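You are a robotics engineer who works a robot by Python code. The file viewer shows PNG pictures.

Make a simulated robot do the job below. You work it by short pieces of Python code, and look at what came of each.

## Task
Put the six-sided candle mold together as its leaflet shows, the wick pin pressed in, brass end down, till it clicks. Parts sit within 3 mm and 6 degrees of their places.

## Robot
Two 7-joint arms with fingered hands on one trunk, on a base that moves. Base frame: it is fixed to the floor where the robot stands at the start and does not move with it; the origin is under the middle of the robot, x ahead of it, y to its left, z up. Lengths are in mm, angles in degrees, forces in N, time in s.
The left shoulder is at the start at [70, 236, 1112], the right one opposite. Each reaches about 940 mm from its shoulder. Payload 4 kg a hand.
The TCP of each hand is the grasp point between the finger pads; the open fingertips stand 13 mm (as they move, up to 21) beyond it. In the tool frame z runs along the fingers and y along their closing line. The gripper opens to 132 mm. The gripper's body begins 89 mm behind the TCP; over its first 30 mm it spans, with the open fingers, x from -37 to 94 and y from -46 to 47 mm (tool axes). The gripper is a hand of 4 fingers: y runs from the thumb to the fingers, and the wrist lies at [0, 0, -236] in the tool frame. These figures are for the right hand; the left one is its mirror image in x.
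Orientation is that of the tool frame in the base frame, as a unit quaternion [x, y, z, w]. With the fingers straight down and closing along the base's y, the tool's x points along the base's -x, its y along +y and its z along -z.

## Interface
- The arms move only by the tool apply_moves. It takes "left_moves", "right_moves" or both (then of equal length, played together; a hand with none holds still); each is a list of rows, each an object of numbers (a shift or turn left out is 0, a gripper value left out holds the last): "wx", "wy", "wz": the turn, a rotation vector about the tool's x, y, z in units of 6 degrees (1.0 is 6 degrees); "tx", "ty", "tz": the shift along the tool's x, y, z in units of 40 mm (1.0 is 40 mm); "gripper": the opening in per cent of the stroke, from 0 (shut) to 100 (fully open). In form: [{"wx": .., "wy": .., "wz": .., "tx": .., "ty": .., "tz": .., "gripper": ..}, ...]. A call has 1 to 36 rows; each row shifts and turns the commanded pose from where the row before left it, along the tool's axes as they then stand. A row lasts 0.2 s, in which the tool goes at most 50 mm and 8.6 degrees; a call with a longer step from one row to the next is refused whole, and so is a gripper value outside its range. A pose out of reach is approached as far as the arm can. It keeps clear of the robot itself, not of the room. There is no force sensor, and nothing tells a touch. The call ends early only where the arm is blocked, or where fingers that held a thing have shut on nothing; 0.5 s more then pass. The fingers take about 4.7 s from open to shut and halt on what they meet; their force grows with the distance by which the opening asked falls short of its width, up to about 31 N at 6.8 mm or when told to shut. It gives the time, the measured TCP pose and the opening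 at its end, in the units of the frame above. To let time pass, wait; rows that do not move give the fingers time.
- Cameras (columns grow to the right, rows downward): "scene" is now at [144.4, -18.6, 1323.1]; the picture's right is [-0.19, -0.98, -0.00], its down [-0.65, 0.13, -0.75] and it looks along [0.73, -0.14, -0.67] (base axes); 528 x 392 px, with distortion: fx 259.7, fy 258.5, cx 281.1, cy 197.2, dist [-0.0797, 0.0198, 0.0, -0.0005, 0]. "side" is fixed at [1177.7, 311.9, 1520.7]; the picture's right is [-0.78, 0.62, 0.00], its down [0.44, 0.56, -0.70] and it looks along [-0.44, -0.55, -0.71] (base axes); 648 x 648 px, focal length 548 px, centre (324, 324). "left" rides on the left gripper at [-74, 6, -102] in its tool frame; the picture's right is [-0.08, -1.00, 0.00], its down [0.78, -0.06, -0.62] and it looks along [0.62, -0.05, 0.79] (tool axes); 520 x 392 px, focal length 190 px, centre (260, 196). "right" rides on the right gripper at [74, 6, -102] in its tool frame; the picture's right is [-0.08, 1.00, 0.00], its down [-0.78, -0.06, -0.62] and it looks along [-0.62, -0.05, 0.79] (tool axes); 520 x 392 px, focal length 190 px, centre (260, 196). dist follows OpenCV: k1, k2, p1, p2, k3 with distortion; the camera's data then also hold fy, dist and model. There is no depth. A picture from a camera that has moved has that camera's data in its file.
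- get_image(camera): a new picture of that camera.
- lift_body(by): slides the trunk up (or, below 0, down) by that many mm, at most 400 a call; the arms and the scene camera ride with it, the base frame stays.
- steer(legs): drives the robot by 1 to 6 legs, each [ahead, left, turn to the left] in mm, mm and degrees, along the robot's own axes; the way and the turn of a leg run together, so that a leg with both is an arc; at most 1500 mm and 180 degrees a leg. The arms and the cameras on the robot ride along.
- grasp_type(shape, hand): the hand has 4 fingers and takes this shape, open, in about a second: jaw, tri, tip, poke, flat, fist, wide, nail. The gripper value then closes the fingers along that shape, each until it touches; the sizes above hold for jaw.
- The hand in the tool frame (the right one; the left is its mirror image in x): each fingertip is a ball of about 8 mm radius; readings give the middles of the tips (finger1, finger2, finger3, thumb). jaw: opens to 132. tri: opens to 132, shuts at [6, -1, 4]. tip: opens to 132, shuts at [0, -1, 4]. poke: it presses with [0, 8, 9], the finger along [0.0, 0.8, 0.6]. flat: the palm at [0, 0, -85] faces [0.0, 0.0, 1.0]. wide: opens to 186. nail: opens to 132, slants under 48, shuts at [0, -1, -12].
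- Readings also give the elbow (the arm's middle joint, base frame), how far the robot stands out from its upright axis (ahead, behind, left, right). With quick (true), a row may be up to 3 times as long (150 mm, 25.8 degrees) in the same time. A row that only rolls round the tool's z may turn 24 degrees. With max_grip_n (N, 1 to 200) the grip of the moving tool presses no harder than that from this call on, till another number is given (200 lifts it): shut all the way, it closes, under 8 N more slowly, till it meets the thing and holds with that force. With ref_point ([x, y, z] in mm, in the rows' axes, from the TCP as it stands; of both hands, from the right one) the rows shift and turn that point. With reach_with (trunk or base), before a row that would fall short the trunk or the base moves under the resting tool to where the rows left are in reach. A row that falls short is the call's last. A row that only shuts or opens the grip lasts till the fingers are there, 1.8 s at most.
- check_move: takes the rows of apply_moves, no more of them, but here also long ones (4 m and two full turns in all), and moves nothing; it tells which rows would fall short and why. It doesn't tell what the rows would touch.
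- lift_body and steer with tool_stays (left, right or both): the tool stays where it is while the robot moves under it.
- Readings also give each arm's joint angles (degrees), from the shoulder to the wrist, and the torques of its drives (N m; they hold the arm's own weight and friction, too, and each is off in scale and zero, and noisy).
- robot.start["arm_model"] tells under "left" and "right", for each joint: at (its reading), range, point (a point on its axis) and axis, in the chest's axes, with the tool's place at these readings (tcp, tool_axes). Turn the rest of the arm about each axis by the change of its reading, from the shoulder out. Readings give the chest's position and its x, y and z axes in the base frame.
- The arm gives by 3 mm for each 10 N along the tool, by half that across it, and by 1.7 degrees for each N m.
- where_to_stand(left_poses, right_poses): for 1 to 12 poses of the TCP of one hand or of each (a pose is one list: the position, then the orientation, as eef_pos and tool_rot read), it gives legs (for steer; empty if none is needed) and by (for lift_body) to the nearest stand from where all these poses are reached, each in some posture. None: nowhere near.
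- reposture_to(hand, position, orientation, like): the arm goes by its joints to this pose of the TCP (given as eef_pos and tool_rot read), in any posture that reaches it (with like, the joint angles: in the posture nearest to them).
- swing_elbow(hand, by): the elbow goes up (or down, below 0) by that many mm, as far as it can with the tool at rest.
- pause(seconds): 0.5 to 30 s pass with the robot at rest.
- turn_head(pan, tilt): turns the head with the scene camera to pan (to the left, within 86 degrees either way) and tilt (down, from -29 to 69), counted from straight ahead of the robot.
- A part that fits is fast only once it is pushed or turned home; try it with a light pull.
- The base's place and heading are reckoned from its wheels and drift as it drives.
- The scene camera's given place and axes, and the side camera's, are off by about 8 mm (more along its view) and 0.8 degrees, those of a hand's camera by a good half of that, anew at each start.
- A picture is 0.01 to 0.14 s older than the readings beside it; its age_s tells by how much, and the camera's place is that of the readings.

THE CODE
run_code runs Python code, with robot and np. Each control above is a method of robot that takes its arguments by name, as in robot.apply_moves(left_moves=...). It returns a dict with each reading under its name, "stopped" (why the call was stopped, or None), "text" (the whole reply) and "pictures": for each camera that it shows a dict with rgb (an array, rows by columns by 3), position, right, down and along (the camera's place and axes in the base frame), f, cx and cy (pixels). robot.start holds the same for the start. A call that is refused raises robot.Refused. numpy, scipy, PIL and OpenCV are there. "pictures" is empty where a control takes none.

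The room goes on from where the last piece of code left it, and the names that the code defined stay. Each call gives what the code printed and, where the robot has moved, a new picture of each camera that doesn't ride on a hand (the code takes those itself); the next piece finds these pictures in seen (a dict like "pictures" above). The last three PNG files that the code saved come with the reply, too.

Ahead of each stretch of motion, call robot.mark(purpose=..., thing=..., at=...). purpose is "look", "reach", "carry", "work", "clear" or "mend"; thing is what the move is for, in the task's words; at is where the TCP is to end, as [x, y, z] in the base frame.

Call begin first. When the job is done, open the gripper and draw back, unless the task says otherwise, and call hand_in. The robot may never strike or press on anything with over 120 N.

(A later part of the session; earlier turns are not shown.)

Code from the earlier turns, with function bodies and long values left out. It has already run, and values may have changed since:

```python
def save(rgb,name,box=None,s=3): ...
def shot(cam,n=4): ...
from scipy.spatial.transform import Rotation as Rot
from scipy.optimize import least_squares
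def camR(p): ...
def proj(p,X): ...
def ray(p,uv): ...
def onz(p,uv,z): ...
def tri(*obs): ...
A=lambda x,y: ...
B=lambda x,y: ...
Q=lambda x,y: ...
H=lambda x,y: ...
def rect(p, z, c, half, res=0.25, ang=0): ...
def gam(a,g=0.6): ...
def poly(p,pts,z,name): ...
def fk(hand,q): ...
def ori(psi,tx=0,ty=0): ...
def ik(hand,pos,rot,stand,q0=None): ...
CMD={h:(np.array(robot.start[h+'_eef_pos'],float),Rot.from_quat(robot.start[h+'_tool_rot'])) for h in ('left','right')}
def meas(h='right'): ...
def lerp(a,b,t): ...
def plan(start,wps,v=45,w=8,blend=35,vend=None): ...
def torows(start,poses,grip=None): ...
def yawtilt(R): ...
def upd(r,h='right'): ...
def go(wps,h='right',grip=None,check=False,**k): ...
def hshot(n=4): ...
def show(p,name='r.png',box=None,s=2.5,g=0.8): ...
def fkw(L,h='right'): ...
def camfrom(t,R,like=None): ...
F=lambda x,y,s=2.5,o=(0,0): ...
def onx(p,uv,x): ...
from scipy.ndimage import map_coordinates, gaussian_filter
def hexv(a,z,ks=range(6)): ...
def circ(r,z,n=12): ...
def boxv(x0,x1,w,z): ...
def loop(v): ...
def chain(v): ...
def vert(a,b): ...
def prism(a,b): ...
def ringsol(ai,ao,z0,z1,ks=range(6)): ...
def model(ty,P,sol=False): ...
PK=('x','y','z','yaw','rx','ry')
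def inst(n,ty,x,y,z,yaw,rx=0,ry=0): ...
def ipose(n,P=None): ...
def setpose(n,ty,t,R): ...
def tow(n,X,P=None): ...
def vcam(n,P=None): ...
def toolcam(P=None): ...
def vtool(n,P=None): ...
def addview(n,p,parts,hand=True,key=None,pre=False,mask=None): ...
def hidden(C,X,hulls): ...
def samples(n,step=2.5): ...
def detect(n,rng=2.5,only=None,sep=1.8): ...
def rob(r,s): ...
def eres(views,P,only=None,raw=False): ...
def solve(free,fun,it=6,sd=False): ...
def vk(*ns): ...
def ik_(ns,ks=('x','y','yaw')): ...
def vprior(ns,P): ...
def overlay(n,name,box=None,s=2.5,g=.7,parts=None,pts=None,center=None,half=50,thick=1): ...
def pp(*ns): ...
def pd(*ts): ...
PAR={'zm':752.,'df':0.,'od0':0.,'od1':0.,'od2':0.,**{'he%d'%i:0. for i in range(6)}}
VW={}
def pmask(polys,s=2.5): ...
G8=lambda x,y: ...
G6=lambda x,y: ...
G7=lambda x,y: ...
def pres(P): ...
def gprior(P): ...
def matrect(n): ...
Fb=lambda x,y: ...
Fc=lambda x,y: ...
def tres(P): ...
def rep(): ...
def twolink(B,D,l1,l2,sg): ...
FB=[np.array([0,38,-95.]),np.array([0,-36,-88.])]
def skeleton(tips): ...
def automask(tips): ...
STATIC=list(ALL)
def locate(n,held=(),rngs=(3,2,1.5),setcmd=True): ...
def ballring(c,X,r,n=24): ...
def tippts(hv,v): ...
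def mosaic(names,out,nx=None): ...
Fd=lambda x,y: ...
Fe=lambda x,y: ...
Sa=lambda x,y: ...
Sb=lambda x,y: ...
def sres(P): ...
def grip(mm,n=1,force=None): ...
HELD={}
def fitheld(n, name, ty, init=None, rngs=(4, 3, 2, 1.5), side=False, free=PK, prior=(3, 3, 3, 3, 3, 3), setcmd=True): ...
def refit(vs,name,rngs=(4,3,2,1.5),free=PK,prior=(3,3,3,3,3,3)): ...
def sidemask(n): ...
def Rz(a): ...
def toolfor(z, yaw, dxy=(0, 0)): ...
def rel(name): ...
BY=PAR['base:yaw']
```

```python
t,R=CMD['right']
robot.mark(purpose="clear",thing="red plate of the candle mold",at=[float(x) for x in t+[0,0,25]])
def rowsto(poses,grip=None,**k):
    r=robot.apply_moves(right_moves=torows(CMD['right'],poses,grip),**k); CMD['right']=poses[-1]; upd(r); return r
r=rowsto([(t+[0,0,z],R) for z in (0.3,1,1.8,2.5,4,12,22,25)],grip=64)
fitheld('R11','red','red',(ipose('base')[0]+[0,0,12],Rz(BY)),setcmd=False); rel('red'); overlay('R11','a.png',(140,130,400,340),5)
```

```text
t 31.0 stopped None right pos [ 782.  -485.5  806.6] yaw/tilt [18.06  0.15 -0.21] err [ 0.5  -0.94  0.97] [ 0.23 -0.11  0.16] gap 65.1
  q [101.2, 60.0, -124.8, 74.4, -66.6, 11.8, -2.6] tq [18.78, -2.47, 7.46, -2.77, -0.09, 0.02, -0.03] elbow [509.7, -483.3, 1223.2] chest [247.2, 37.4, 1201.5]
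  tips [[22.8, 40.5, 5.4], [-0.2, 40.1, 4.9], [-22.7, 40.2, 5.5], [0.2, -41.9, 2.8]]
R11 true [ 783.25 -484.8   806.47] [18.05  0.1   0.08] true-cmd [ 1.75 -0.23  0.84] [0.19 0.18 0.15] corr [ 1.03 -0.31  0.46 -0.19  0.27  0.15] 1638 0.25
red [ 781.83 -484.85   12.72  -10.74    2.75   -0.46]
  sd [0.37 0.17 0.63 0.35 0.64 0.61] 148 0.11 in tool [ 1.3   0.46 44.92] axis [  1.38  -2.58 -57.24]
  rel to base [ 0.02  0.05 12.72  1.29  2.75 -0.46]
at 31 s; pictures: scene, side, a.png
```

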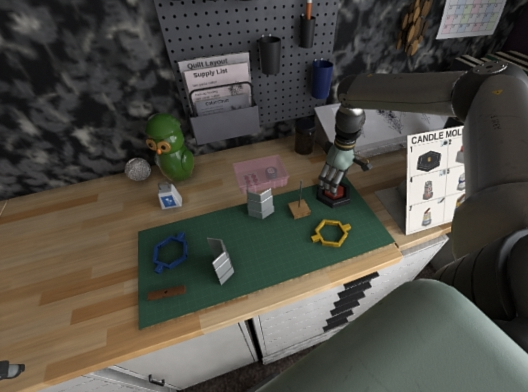

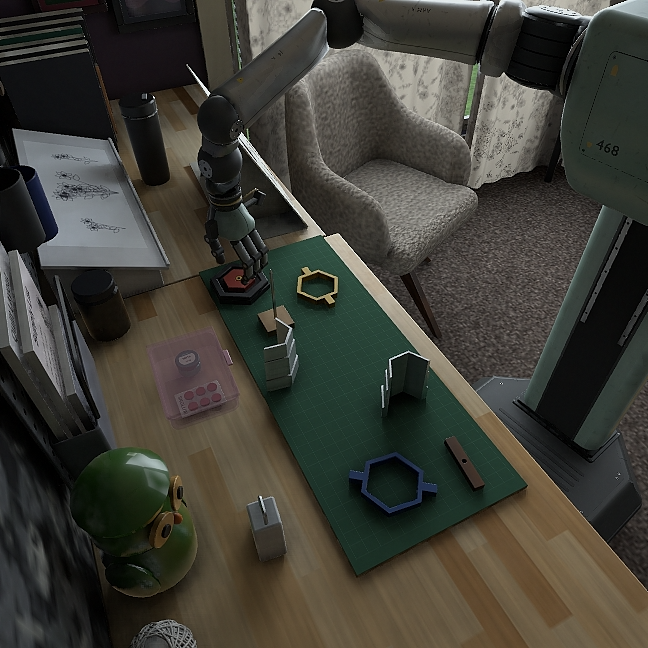

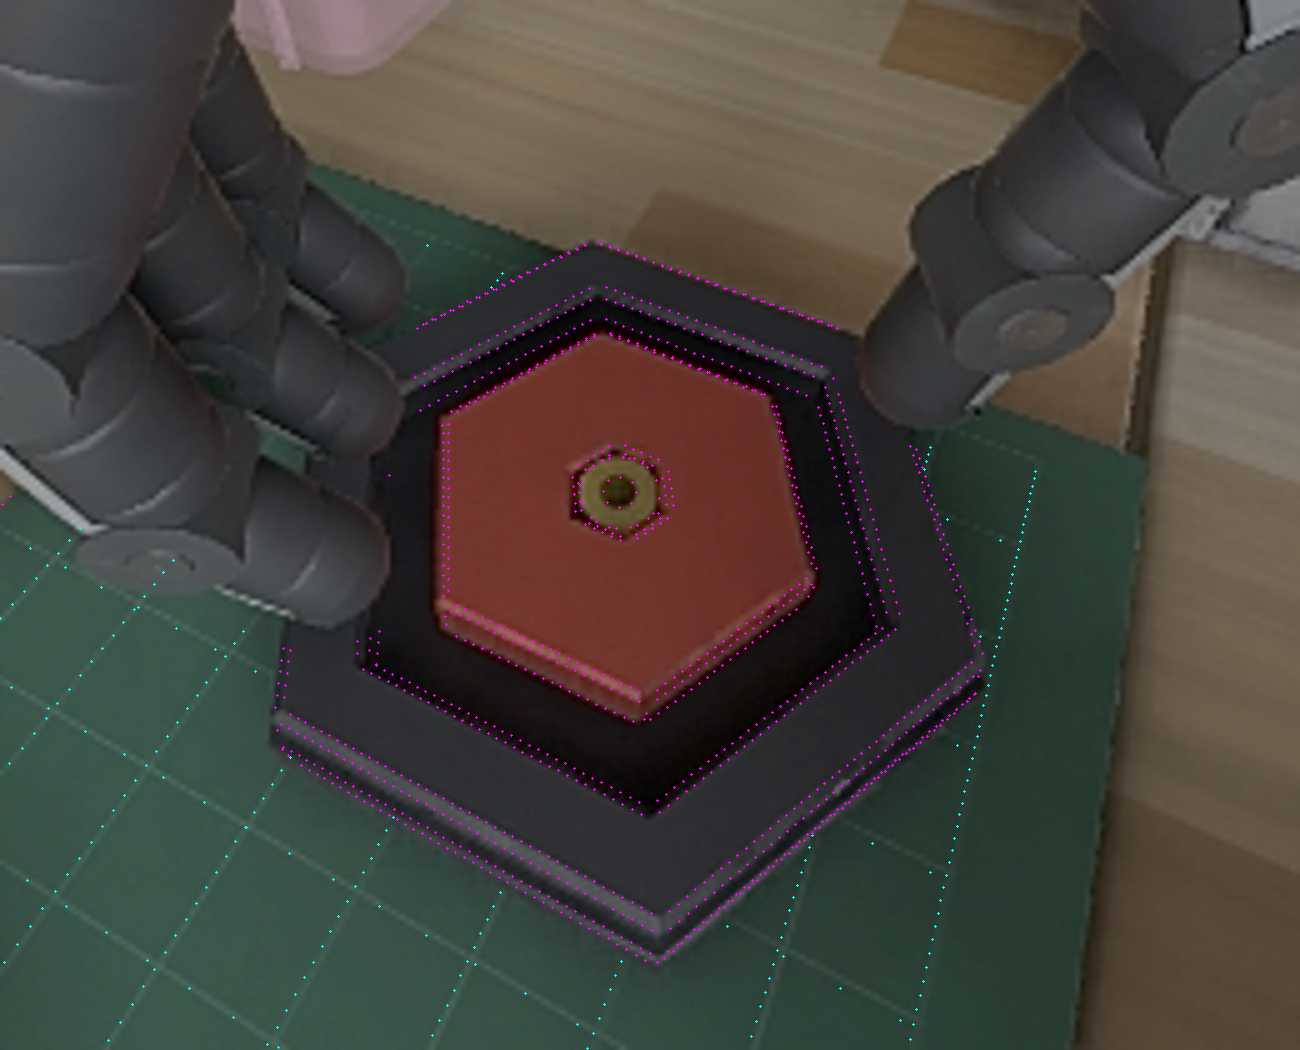

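```python
ASM=['base','red']
STATIC=[k for k in STATIC if k!='base']
def locate(n,held=(),rngs=(3,2,1.5),setcmd=True,new=True):
    if new:
        p=hshot(); addview(n,p,STATIC+ASM+[h for h in held if h not in ASM],mask=automask(p['tips'])); VW[n]['cmd']=CMD['right']
    for rng in rngs:
        detect(n,rng); solve(vk(n),lambda P:np.r_[eres([n],P,only=STATIC),vprior([n],P)],6)
    t,R=vtool(n); e=eres([n],PAR,only=STATIC,raw=True)
    print(n,'true',t,yawtilt(R),'true-cmd',t-CMD['right'][0],np.degrees((R*CMD['right'][1].inv()).as_rotvec()),'corr',np.array([PAR[k] for k in vk(n)]),len(e),np.median(np.abs(e)).round(2))
    if setcmd: CMD['right']=(t,R)
    return t,R
def fitpart(vs,name,free=('x','y','yaw'),rngs=(3,2,1.5),quiet=False):
    ks=ik_([name],free)
    for rng in rngs:
        for v in vs: detect(v,rng,only=[name])
        sd=solve(ks,lambda P:eres(vs,P,only=[name]),8,sd=True)
    e=eres(vs,PAR,only=[name],raw=True)
    if not quiet: pp(name); print('  sd',np.array(list(sd.values())),len(e),np.median(np.abs(e)).round(2),'inl',(np.abs(e)<.3).sum())
    return (np.abs(e)<.3).sum()
B0={k:PAR[k] for k in ik_(['base'],PK)}
for n in ['R7','R8','R9','R10','R11']:
    locate(n,new=False,setcmd=False); fitpart([n],'base')
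inst('red','red',PAR['base:x'],PAR['base:y'],12,BY)
fitpart(['R11'],'red'); rel('red')
fitpart(['R11','DR11'],'base');fitpart(['R11','DR11'],'red',PK);rel('red')
overlay('R11','a.png',(180,160,370,340),6)
```

```text
R7 true [ 801.6  -474.79  875.57] [17.56  0.01  0.21] true-cmd [20.1   9.77 69.94] [ 0.23  0.33 -0.34] corr [ 1.01  0.02 -0.14  0.17  0.14 -0.01] 1135 0.14
base [ 781.81 -484.88    0.    -12.05    0.      0.  ]
  sd [0.04 0.05 0.12] 400 0.12 inl 323
R8 true [ 781.07 -483.38  791.64] [17.92  0.46 -0.42] true-cmd [ -0.43   1.18 -14.  ] [-0.   -0.41  0.03] corr [-0.01 -1.02 -0.54  0.06  0.2  -0.05] 1050 0.19
base [ 781.85 -485.18    0.    -12.      0.      0.  ]
  sd [0.03 0.05 0.09] 398 0.21 inl 238
R9 true [ 782.14 -485.06  787.55] [17.91  0.02 -0.08] true-cmd [  0.64  -0.49 -18.09] [0.31 0.05 0.01] corr [ 1.36 -0.61 -1.05  0.04  0.13 -0.03] 1044 0.18
base [ 781.82 -485.2     0.    -12.01    0.      0.  ]
  sd [0.03 0.05 0.09] 400 0.18 inl 249
R10 true [ 782.27 -484.53  780.31] [17.89  0.03 -0.04] true-cmd [  0.77   0.03 -25.32] [ 0.29  0.09 -0.01] corr [ 0.55  0.16  0.28  0.14  0.17 -0.03] 997 0.18
base [ 781.8  -485.15    0.    -12.02    0.      0.  ]
  sd [0.03 0.04 0.08] 487 0.2 inl 309
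R11 true [ 782.83 -484.43  805.52] [17.93 -0.   -0.08] true-cmd [ 1.33  0.13 -0.11] [0.34 0.06 0.03] corr [ 0.36 -0.06 -0.68 -0.05  0.15  0.03] 1057 0.17
base [ 781.13 -484.19    0.    -11.96    0.      0.  ]
  sd [0.03 0.05 0.09] 577 0.27 inl 316
red [ 781.53 -483.93   12.    -11.68    0.      0.  ]
  sd [0.05 0.08 0.27] 171 0.09 inl 158
  rel to base [ 0.39  0.26 12.    0.28  0.    0.  ]
base [ 781.14 -484.18    0.    -11.96    0.      0.  ]
  sd [0.03 0.04 0.09] 663 0.25 inl 388
red [ 781.51 -483.93   11.94  -11.67    0.02    0.19]
  sd [0.21 0.12 0.37 0.3  0.46 0.39] 185 0.1 inl 175
  rel to base [ 0.37  0.25 11.94  0.29  0.02  0.19]
at 31 s; pictures: a.png
```

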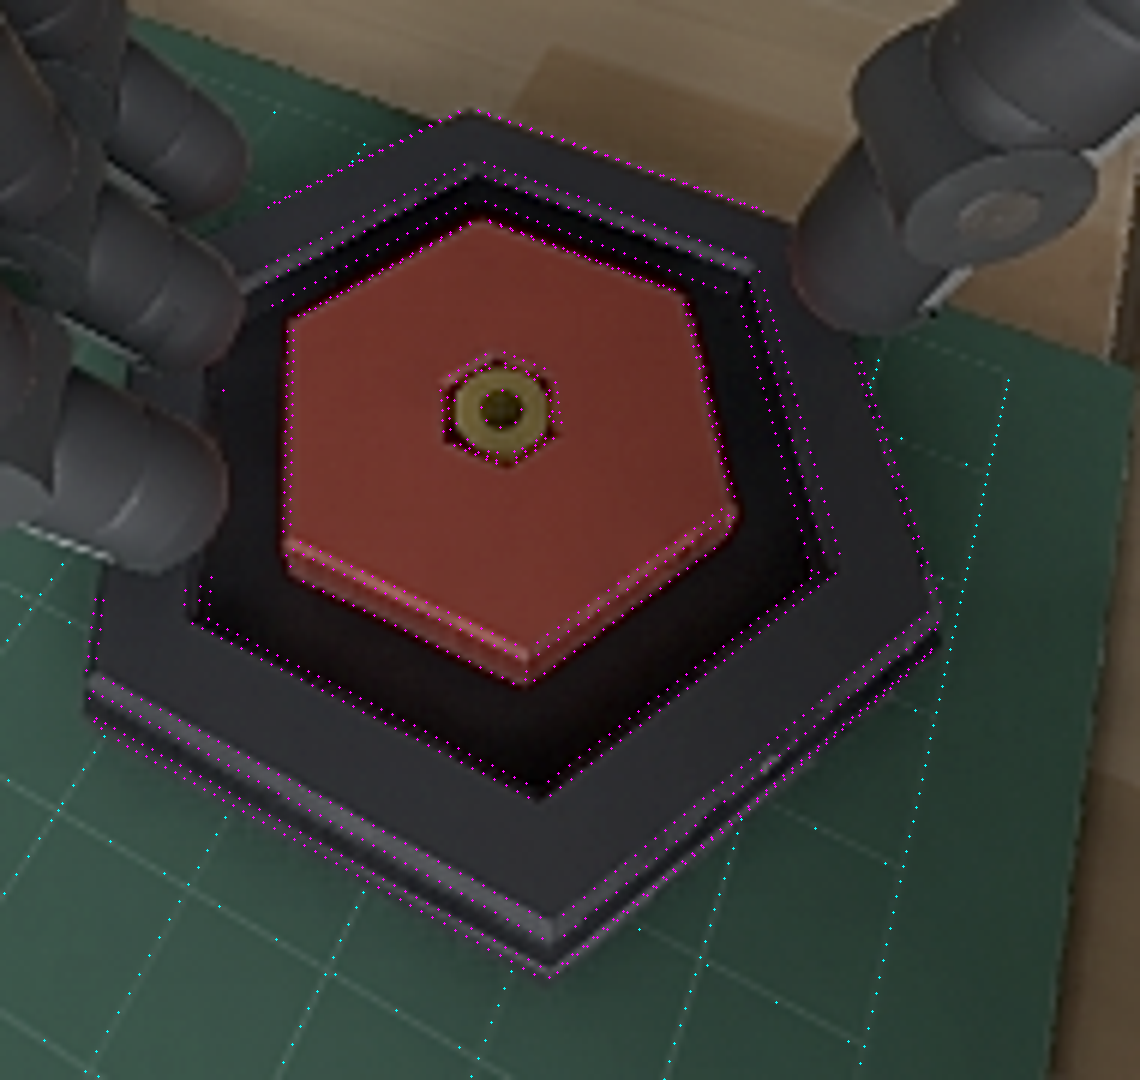

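```python
# refine base sizes on the close views (no motion)
inst('baseO','base',781.82,-485.05,0,-12.02)
for n in ['D0','R2','R7','R8','R9','R10']:
    VW[n]['parts']=['baseO' if k=='base' else k for k in VW[n]['parts']]; VW[n]['obs'].pop('base',None)
PAR.update({'base.a':55.6,'base.h':12.,'base.ai':40.6,'base.ao':53.6,'base.h2':20.,'base.c':1.5})
vs=['D0','R2','R7','R8','R9','R10','R11']
for rng in (2,1.5,1.25):
    for n in vs: detect(n,rng,only=['base','baseO'])
    solve([k for k in PAR if k.startswith('base.')]+ik_(['base','baseO']),lambda P:eres(vs,P,only=['base','baseO']))
pd('base');pp('base','baseO');print(np.median(np.abs(eres(vs,PAR,only=['base','baseO'],raw=True))))
def pinobs(n,a,b,r=2.5,lo=.1,hi=.9,m=40,rng=2.):
    v=VW[n];c=vcam(n); X=a+(b-a)*np.linspace(lo,hi,m)[:,None]; nn=np.cross(b-a,a-c['position']); nn/=np.linalg.norm(nn); out=[]
    for x in X:
        u0=proj(c,x); tg=proj(c,x+(b-a)*.01)-u0; tg/=np.linalg.norm(tg); nr=tg[::-1]*[1,-1]; e=[]
        for sg in(1,-1):
            u=proj(c,x+sg*r*nn)
            if not(4<u[0]<v['mask'].shape[1]-4 and 4<u[1]<v['mask'].shape[0]-4) or v['mask'][int(u[1]),int(u[0])]: break
            s=np.arange(-rng-.5,rng+.51,.125); G=u+s[:,None,None]*nr+np.array([-1.5,-.5,.5,1.5])[None,:,None]*tg-.5
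            pr=np.stack([map_coordinates(v['im'][...,ch],[G[...,1],G[...,0]],order=1).mean(1) for ch in range(3)],-1)
            sc=np.linalg.norm(pr[8:]-pr[:-8],axis=1); j=sc.argmax()
            if sc[j]<6 or j in(0,len(sc)-1): break
            e.append(u+s[4:-4][j]*nr)
        if len(e)==2: out.append([ray(c,q) for q in e])
    return c['position'],np.array(out).reshape(-1,2,3)
def pindist(ob,a,b):
    C,D=ob; n=np.cross(D,b-a); n/=np.linalg.norm(n,axis=-1,keepdims=True); return n@(a-C)
a=ipose('block')[0]+[0,0,16]; b=a+[0,0,124]
for it in range(2):
    obs=[pinobs(n,a,b) for n in ['R2','R3','R7','R8','R11']]
    f=lambda x:np.concatenate([rob(pindist(o,a+[x[0],x[1],0],b+[x[2],x[3],0]).mean(1),.3) for o in obs])
    x=least_squares(f,np.zeros(4)).x; a=a+[x[0],x[1],0]; b=b+[x[2],x[3],0]
print(a,b,[(len(o[1]),np.median(pindist(o,a,b),0)) for o in obs if len(o[1])])
PA,PB=a,b
o=pinobs('D0',a,b,rng=1.5);print('side',len(o[1]),np.median(pindist(o,a,b),0))
pg=a+(b-a)*(124-30)/124
robot.mark(purpose="reach",thing="wick pin",at=[float(x) for x in pg])
r=robot.grasp_type(shape='tip',hand='right'); upd(r)
CMD['right']=vtool('R11')
t,R=CMD['right']
r=go([((783,-478,915),ori(18)),((pg[0],pg[1]-10,928),ori(18)),((pg[0],pg[1],908),ori(18))],grip=26,v=22,blend=40)
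locate('R12',setcmd=False); overlay('R12','a.png',pts=[PA,PB])
```

```text
base {'a': 55.03, 'h': 11.76, 'ai': 40.32, 'ao': 53.52, 'h2': 20.14, 'r': 6.63, 'h3': 23.78, 'c': 1.59, 'ri': 3.06}
base [ 781.18 -484.21    0.    -12.07    0.      0.  ]
baseO [ 781.82 -485.13    0.    -12.      0.      0.  ]
0.1417226572404276
[ 785.26 -344.39  764.83] [ 785.98 -345.05  888.83] [(33, array([ 2.81, -2.6 ])), (15, array([ 2.6, -2.8])), (37, array([ 2.38, -2.3 ])), (27, array([ 1.78, -2.85])), (14, array([ 1.87, -2.37]))]
side 26 [ 2.5  -2.38]
t 31.9 stopped None right pos [ 781.9 -485.6  806.1] yaw/tilt [17.94  0.15 -0.21] err [ 0.4  -1.04  0.47] [ 0.23 -0.11  0.05] gap 131.8
  q [101.2, 60.0, -124.9, 74.4, -66.6, 11.9, -2.6] tq [19.13, -2.37, 7.52, -2.43, -0.01, -0.05, 0.01] elbow [509.7, -483.3, 1223.2] chest [247.3, 37.3, 1201.5]
  tips [[22.8, 96.9, -7.1], [-0.5, 73.4, 5.2], [-23.0, 96.5, -6.6], [0.2, -73.5, 3.9]]
t 34.9 stopped None right pos [ 783.2 -342.9  907.4] yaw/tilt [18.06  0.11  0.02] err [-2.61  1.99 -0.6 ] [-0.11 -0.02  0.06] gap 25.7
  q [116.1, 53.5, -124.6, 94.9, -75.5, 13.6, 20.6] tq [19.8, -3.73, 8.6, -2.44, 0.05, -0.03, -0.02] elbow [528.6, -461.8, 1281.7] chest [246.4, 37.5, 1198.0]
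  tips [[22.6, 103.1, -12.0], [0.4, 21.0, 5.8], [-22.9, 102.0, -10.9], [-0.1, -23.5, 4.6]]
R12 true [ 784.24 -344.47  907.51] [17.95  0.25 -0.02] true-cmd [-1.57  0.42 -0.49] [-0.23 -0.1  -0.05] corr [-0.66  0.14 -0.34  0.01  0.04 -0.05] 1314 0.17
at 35 s; pictures: scene, side, a.png
```

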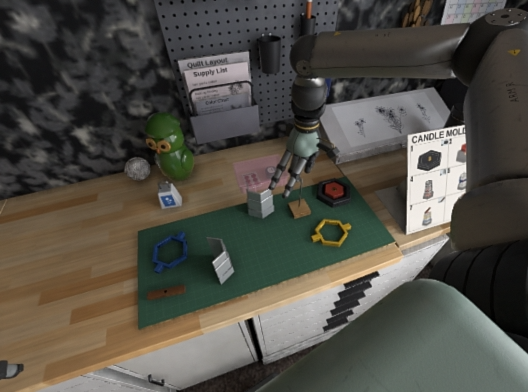

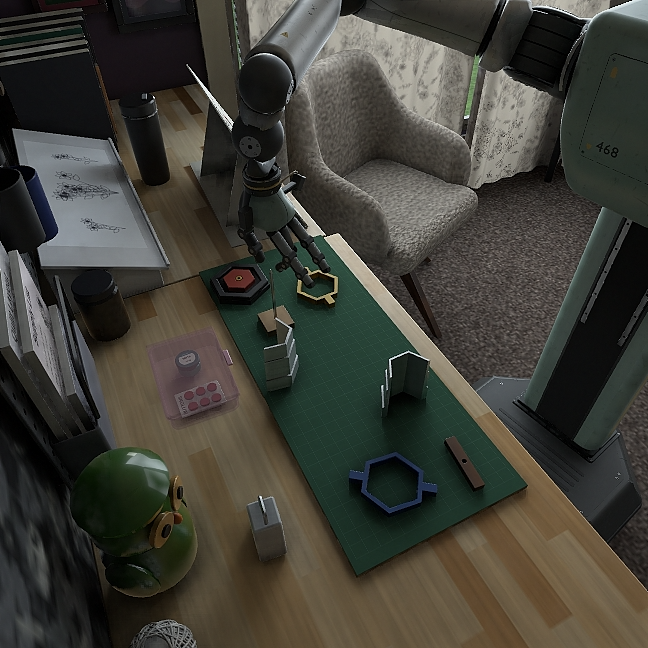

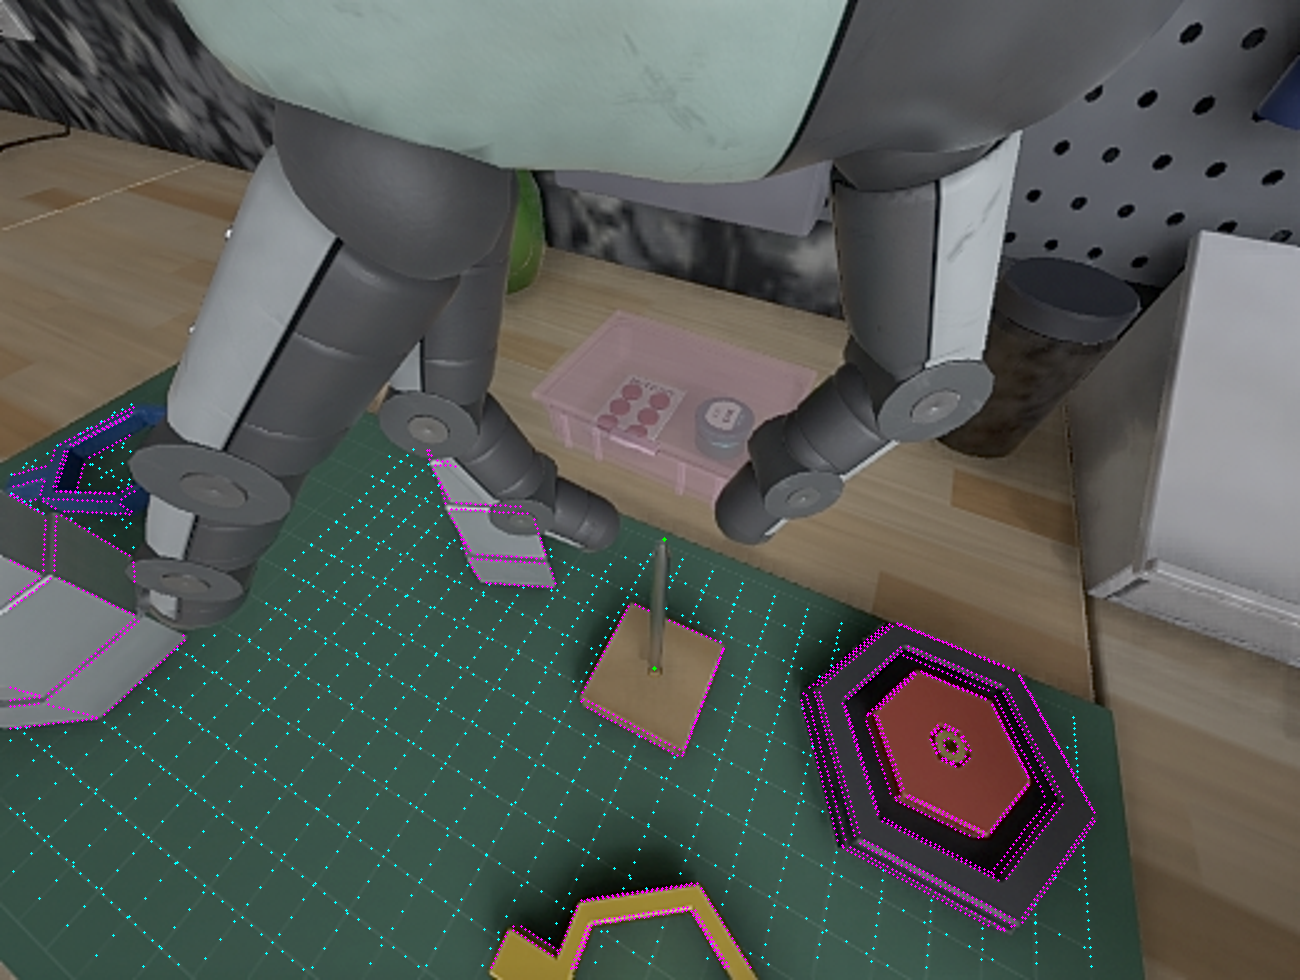

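```python
tc=toolcam()
for n,q,x in [('f2 pip',(428,429),11),('f2 dip',(518,519),9),('t pip',(935,405),12),('t dip',(802,497),10),('f1 pip',(212,490),34),('f1 dip',(186,582),32)]:
    print(n,onx(tc,F(*q),x))
a,b=PA,PB
for it in range(2):
    obs=[pinobs(n,a,b) for n in ['R2','R3','R7','R12']]
    f=lambda x:np.concatenate([rob(pindist(o,a+[x[0],x[1],0],b+[x[2],x[3],0]).mean(1),.3) for o in obs])
    x=least_squares(f,np.zeros(4)).x; a=a+[x[0],x[1],0]; b=b+[x[2],x[3],0]
print(a,b,[(len(o[1]),np.median(pindist(o,a,b),0)) for o in obs if len(o[1])])
for n in ['R2','R7','R12']: overlay(n,'/tmp/%s.png'%n,center=(a+b)/2,half=55,parts=[],pts=[a+(b-a)*t for t in np.linspace(0,1,12)])
mosaic(['/tmp/R2.png','/tmp/R7.png','/tmp/R12.png'],'a.png')
fitpart(['R12'],'base');fitpart(['R12'],'red');fitpart(['R11','R12'],'base');fitpart(['R11','R12'],'red')
D12=shot('side',6)
```

```text
f2 pip [ 11.    45.78 -44.6 ]
f2 dip [  9.    36.59 -11.66]
t pip [ 12.   -49.74 -45.2 ]
t dip [ 10.   -32.25 -15.08]
f1 pip [ 34.    63.97 -57.51]
f1 dip [ 32.    87.33 -31.22]
[ 784.92 -344.51  764.83] [ 786.55 -343.87  888.83] [(33, array([ 2.2 , -2.66])), (14, array([ 2.65, -2.68])), (26, array([ 2.45, -2.41])), (39, array([ 2.79, -2.79]))]
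base [ 781.21 -484.14    0.    -11.98    0.      0.  ]
  sd [0.05 0.06 0.14] 510 0.18 inl 323
red [ 781.51 -484.11   11.94  -11.87    0.02    0.19]
  sd [0.12 0.14 0.53] 86 0.13 inl 84
base [ 781.18 -484.19    0.    -12.05    0.      0.  ]
  sd [0.03 0.04 0.07] 1088 0.15 inl 750
red [ 781.52 -483.97   11.94  -11.71    0.02    0.19]
  sd [0.05 0.07 0.24] 257 0.11 inl 243
at 35 s; pictures: R2.png, R7.png, R12.png
```

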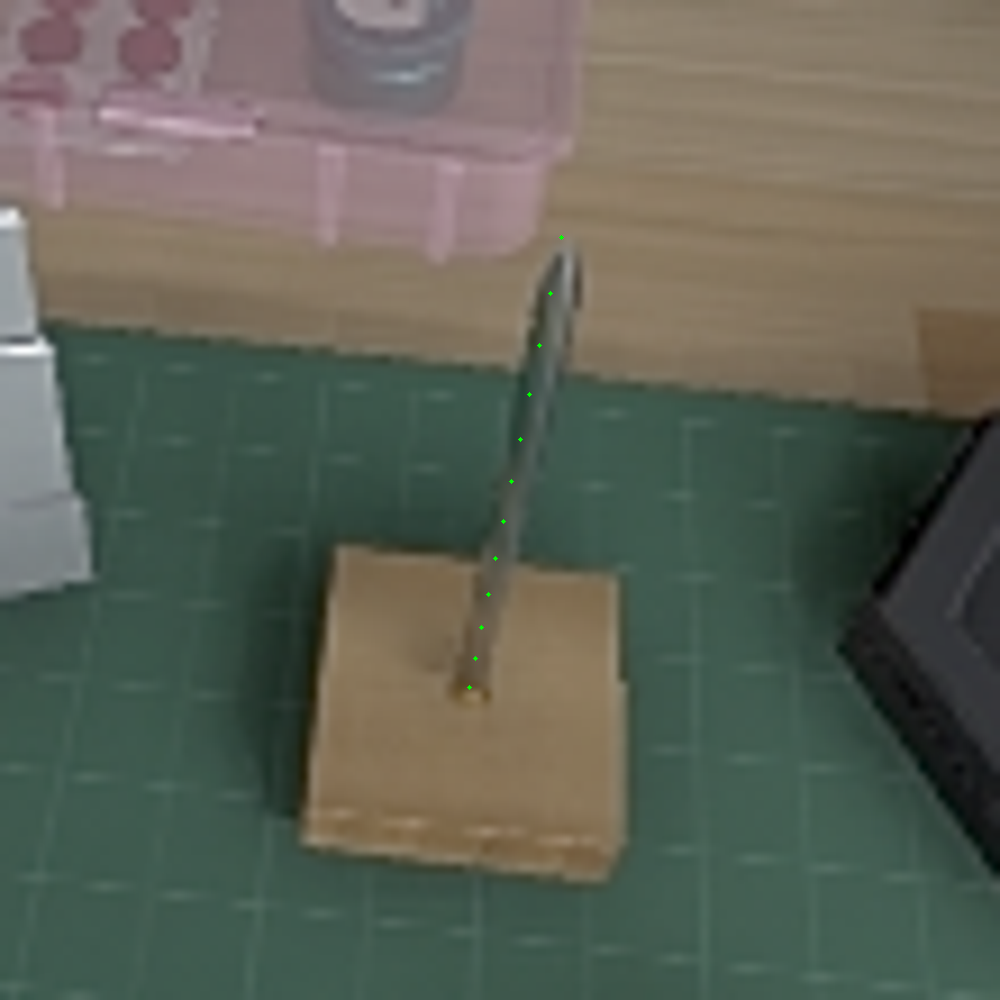

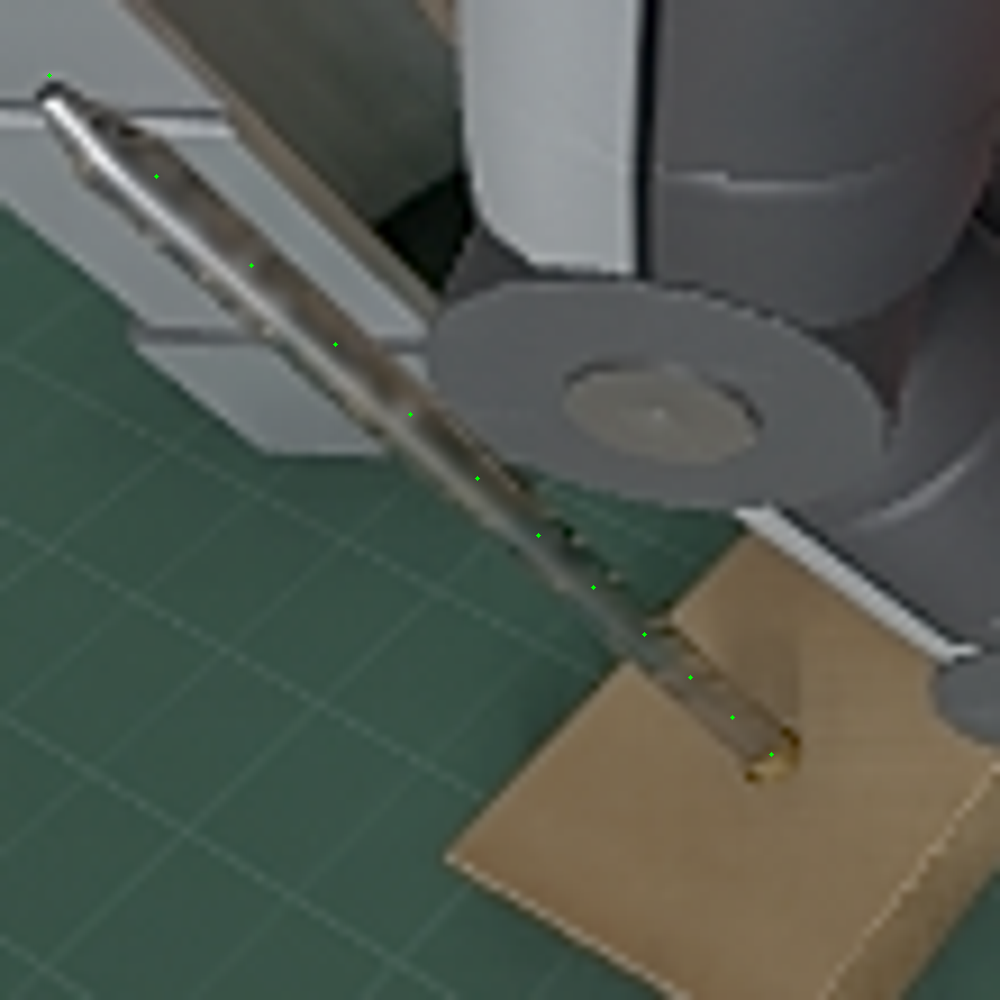

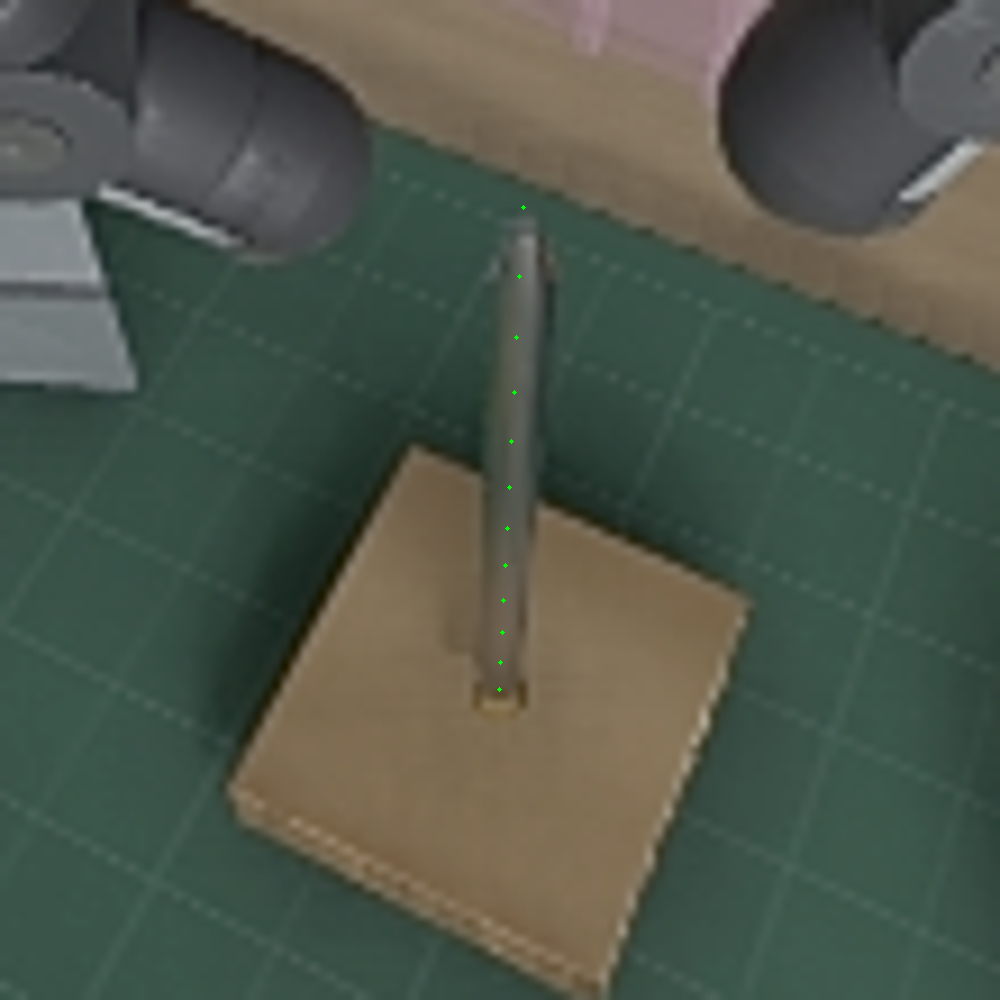

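```python
def skeleton(tips):
    S=[]
    for i,t in enumerate(np.array(tips,float)):
        th=i==3; Bq=FB[th]+[t[0],0,0]; y=abs(t[1])
        if y>90: Pq=np.array([t[0],64,-57.5]);Dq=t+[0,-15.7,-19.2]
        elif th:
            Dq=t+[0,np.interp(y,[10,23.5,45.1,53.6,75.6],[-12,-8.8,-2.6,-1.2,5.2]),-19.5]; Pq=np.array([0,np.interp(y,[10,23.5,45.1,53.6,75.6],[-44,-50,-57,-58.5,-55.6]),np.interp(y,[10,45],[-43,-49.5])])
        else:
            Dq=t+[0,np.interp(y,[8,21,43.5,52,74],[19,15.6,8.4,5.3,-7]),np.interp(y,[8,21,43.5,74],[-14.5,-17.5,-21.6,-24])]; Pq=np.array([t[0],np.interp(y,[8,21,43.5,52,74],[39,45.8,53.6,56,55]),np.interp(y,[8,50],[-42,-50.5])])
        pts=[Bq,Pq,Dq,t]; rs=[16,14,11,9.4] if th else [14,12.5,9.5,8]
        for j in range(3):
            for a in np.linspace(0,1,7): S.append(np.r_[pts[j]*(1-a)+pts[j+1]*a,rs[j]*(1-a)+rs[j+1]*a])
    return np.array(S)
pg=np.array([784.9,-344.6,835.5])+ori(18).apply([0,.4,0])
robot.mark(purpose="reach",thing="wick pin",at=[float(x) for x in pg])
CMD['right']=vtool('R12')
r=go([(pg,ori(18))],grip=16,v=22)
t,R=locate('R13',setcmd=False); print('pin in tool',R.inv().apply([784.9,-344.6,830.5]-t))
overlay('R13','a.png',(140,80,400,300),4.5,parts=[],pts=[[784.9,-344.6,z] for z in np.linspace(765,888.5,12)])
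```

```text
t 36.6 stopped None right pos [ 786.4 -344.3  834.7] yaw/tilt [17.83  0.13 -0.1 ] err [ 1.62 -0.08 -0.8 ] [-0.1  -0.13 -0.17] gap 16.0
  q [107.1, 52.9, -125.1, 92.6, -68.1, 8.9, 20.5] tq [20.41, -2.54, 8.47, -1.61, -0.02, -0.08, 0.06] elbow [540.1, -459.8, 1249.0] chest [246.4, 37.5, 1198.0]
  tips [[22.6, 103.1, -12.0], [0.4, 16.5, 4.8], [-23.2, 102.9, -12.6], [-0.3, -18.0, 3.0]]
R13 true [ 785.39 -345.33  834.71] [17.9   0.14  0.07] true-cmd [ 0.62 -1.11 -0.79] [-0.16  0.03 -0.1 ] corr [ 0.4   0.01 -0.7   0.05  0.08 -0.02] 1241 0.18
pin in tool [0.24 0.85 4.21]
at 37 s; pictures: scene, side, a.png
```

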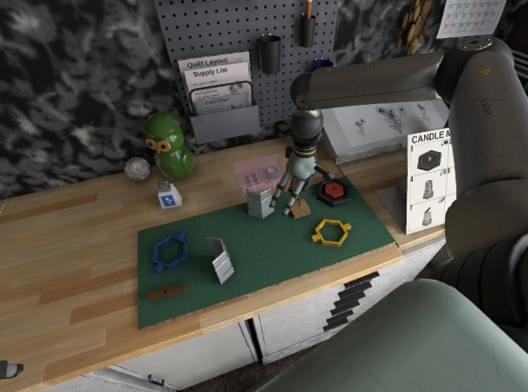

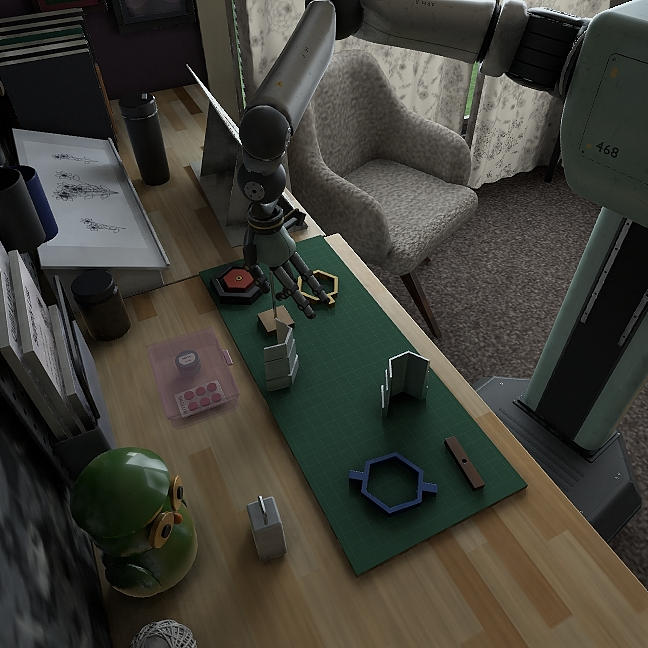

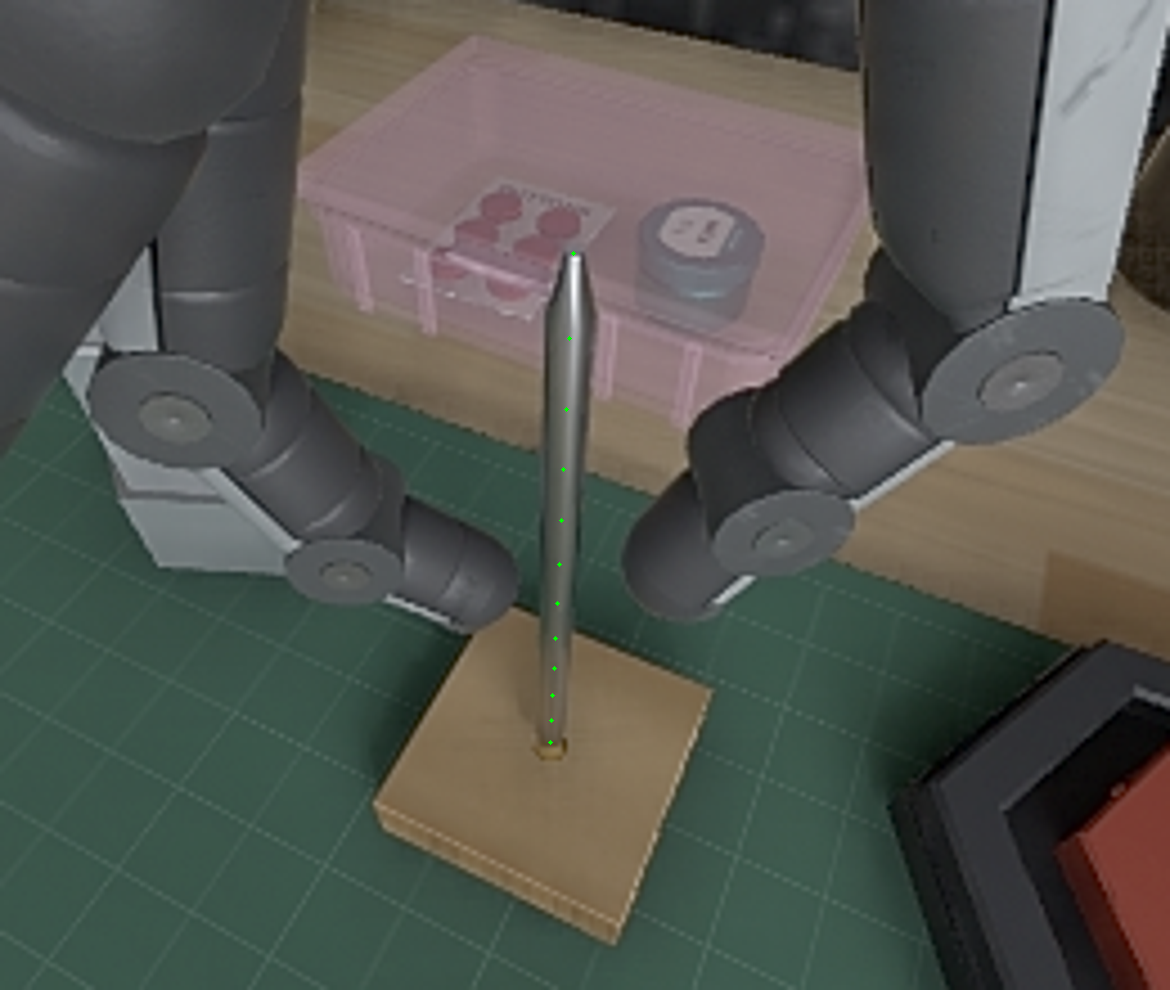

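```python
t,R=vtool('R13'); CMD['right']=(t,R); t2=t+R.apply([0.2,1.7,0])
r=rowsto([(t2,R),(t2,R)],grip={1:0},max_grip_n=22)
t,R=locate('R14',setcmd=False); print('pin in tool',R.inv().apply([784.9,-344.6,830.5]-t))
overlay('R14','a.png',(140,80,400,300),4.5,parts=[],pts=[[784.9,-344.6,z] for z in np.linspace(765,888.5,12)])
```

```text
t 38.3 stopped None right pos [ 784.3 -343.6  834.7] yaw/tilt [17.95  0.11  0.02] err [-0.38  0.17 -0.  ] [ 0.05 -0.04  0.04] gap 1.4
  q [107.1, 53.0, -125.0, 92.9, -68.1, 8.8, 20.7] tq [20.37, -2.28, 8.23, -1.99, -0.06, -0.09, 0.01] elbow [539.3, -459.1, 1247.2] chest [246.3, 37.6, 1198.0]
  tips [[23.2, 93.2, -5.5], [0.5, 7.3, 5.0], [-22.4, 93.1, -4.0], [-0.8, -10.1, 2.9]]
R14 true [ 784.49 -343.36  835.19] [17.94  0.13  0.03] true-cmd [-0.19  0.41  0.49] [ 0.03 -0.04  0.04] corr [ 1.64 -0.22  0.63  0.08  0.12 -0.03] 1190 0.19
pin in tool [-0.01 -1.29  4.7 ]
at 38 s; pictures: scene, side, a.png
```

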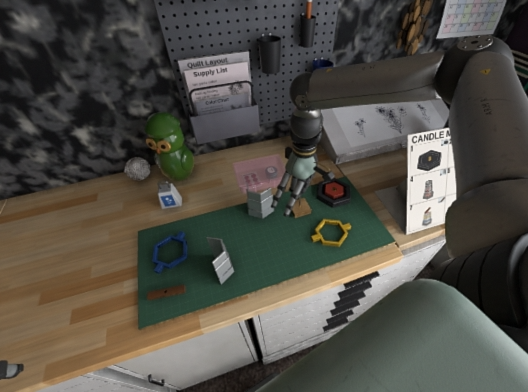

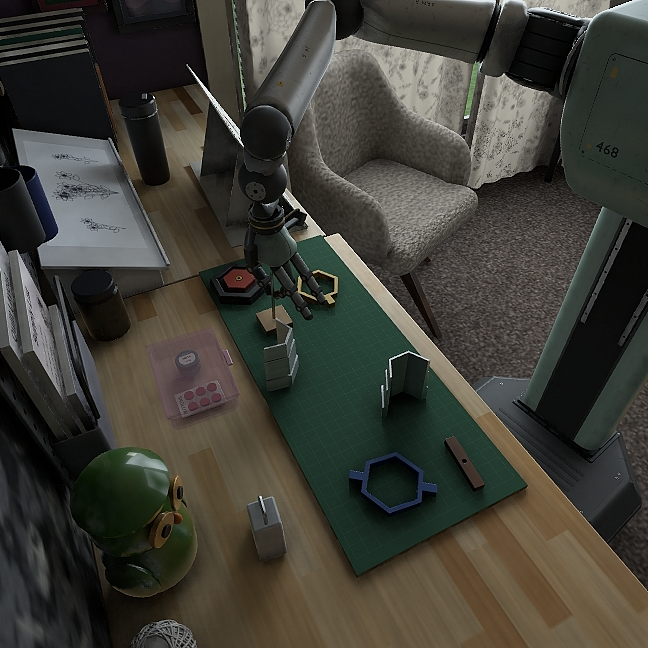

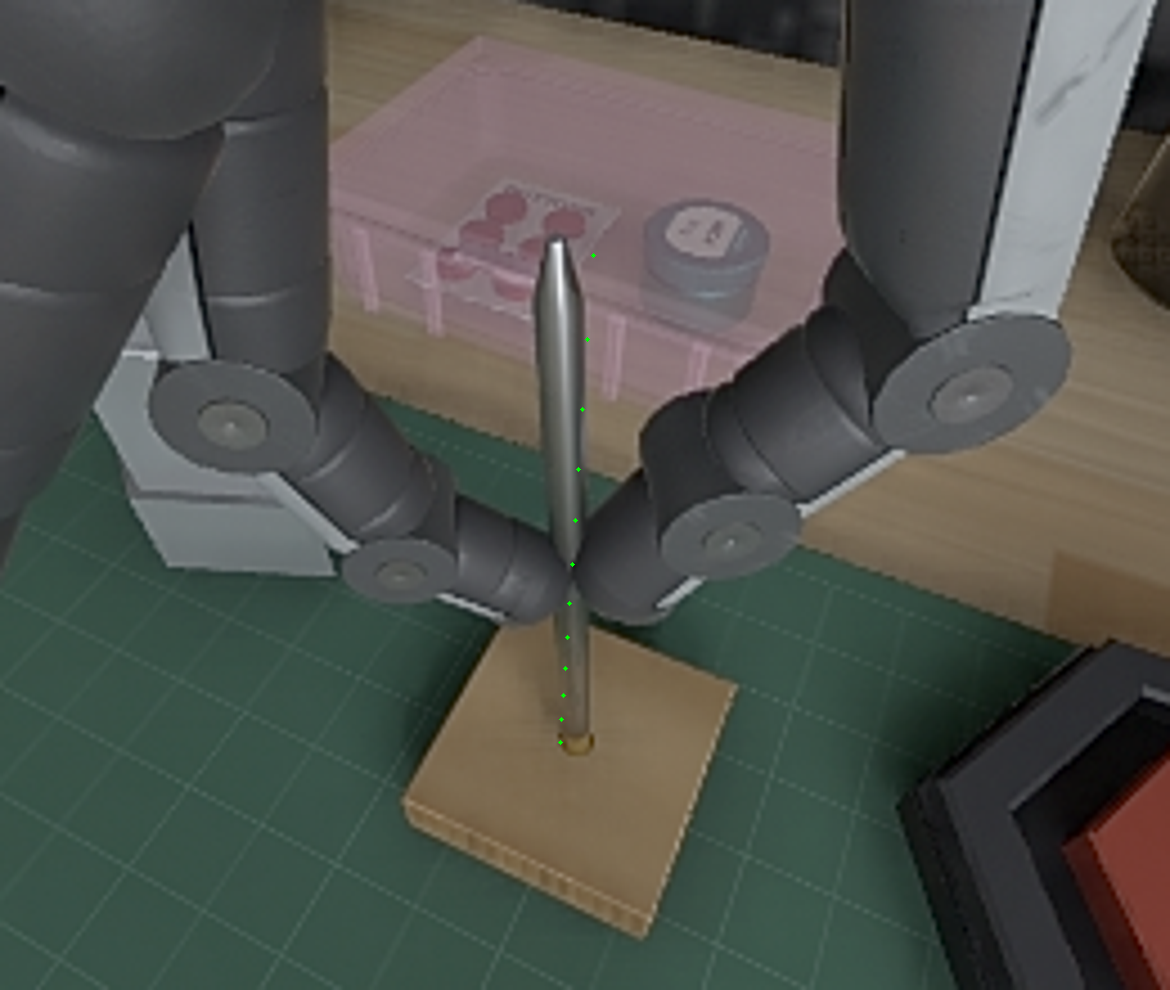

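```python
STATIC=[k for k in STATIC if k not in('pin0','block')]
inst('block1','block',*[PAR['block:'+k] for k in PK]); PAR['block1:x']+=1.1;PAR['block1:y']-=3.4
VW['R14']['parts']=STATIC+ASM+['block1'];VW['R14']['obs']={}
t,R=locate('R14',new=False,setcmd=False)
addview('DR14',shot('side'),STATIC+ASM+['block1'],hand=False,key='D',mask=sidemask('R14'))
fitpart(['R14','DR14'],'block1');fitpart(['R14','DR14'],'block1',PK)
Fg=lambda x,y:F(x,y,4.5,(140,80))
c=vcam('R14'); foot=onz(c,Fg(577,741),764.8); print('foot',foot,R.inv().apply(foot-t))
d=ray(c,Fg(556,238)); s=np.arange(40,140,.02); X=c['position']+s[:,None]*d; 
top=X[np.argmin(np.abs(np.linalg.norm(X-foot,axis=1)-123.7))]; print('top',top,R.inv().apply(top-t))
print(onx(toolcam(),Fg(556,238),0),onx(toolcam(),Fg(575,254),0))
overlay('DR14','a.png',center=foot,half=40);overlay('R14','b.png',center=foot,half=50)
```

```text
R14 true [ 784.49 -343.37  835.2 ] [17.94  0.13  0.03] true-cmd [-0.19  0.4   0.5 ] [ 0.03 -0.04  0.04] corr [ 1.63 -0.23  0.64  0.08  0.11 -0.03] 1116 0.18
block1 [ 786.53 -347.92    0.    -11.65    0.      0.  ]
  sd [0.08 0.09 0.23] 144 0.1 inl 139
block1 [ 786.62 -347.92    0.06  -11.65   -0.03   -0.45]
  sd [0.16 0.18 0.26 0.25 0.68 0.46] 147 0.08 inl 142
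foot [ 786.1  -348.05  764.8 ] [-0.12 -4.79 70.41]
top [ 787.36 -340.06  888.24] [ -3.73   2.15 -53.04]
[  0.     2.54 -55.53] [  0.     0.51 -53.54]
at 38 s; pictures: a.png, b.png
```

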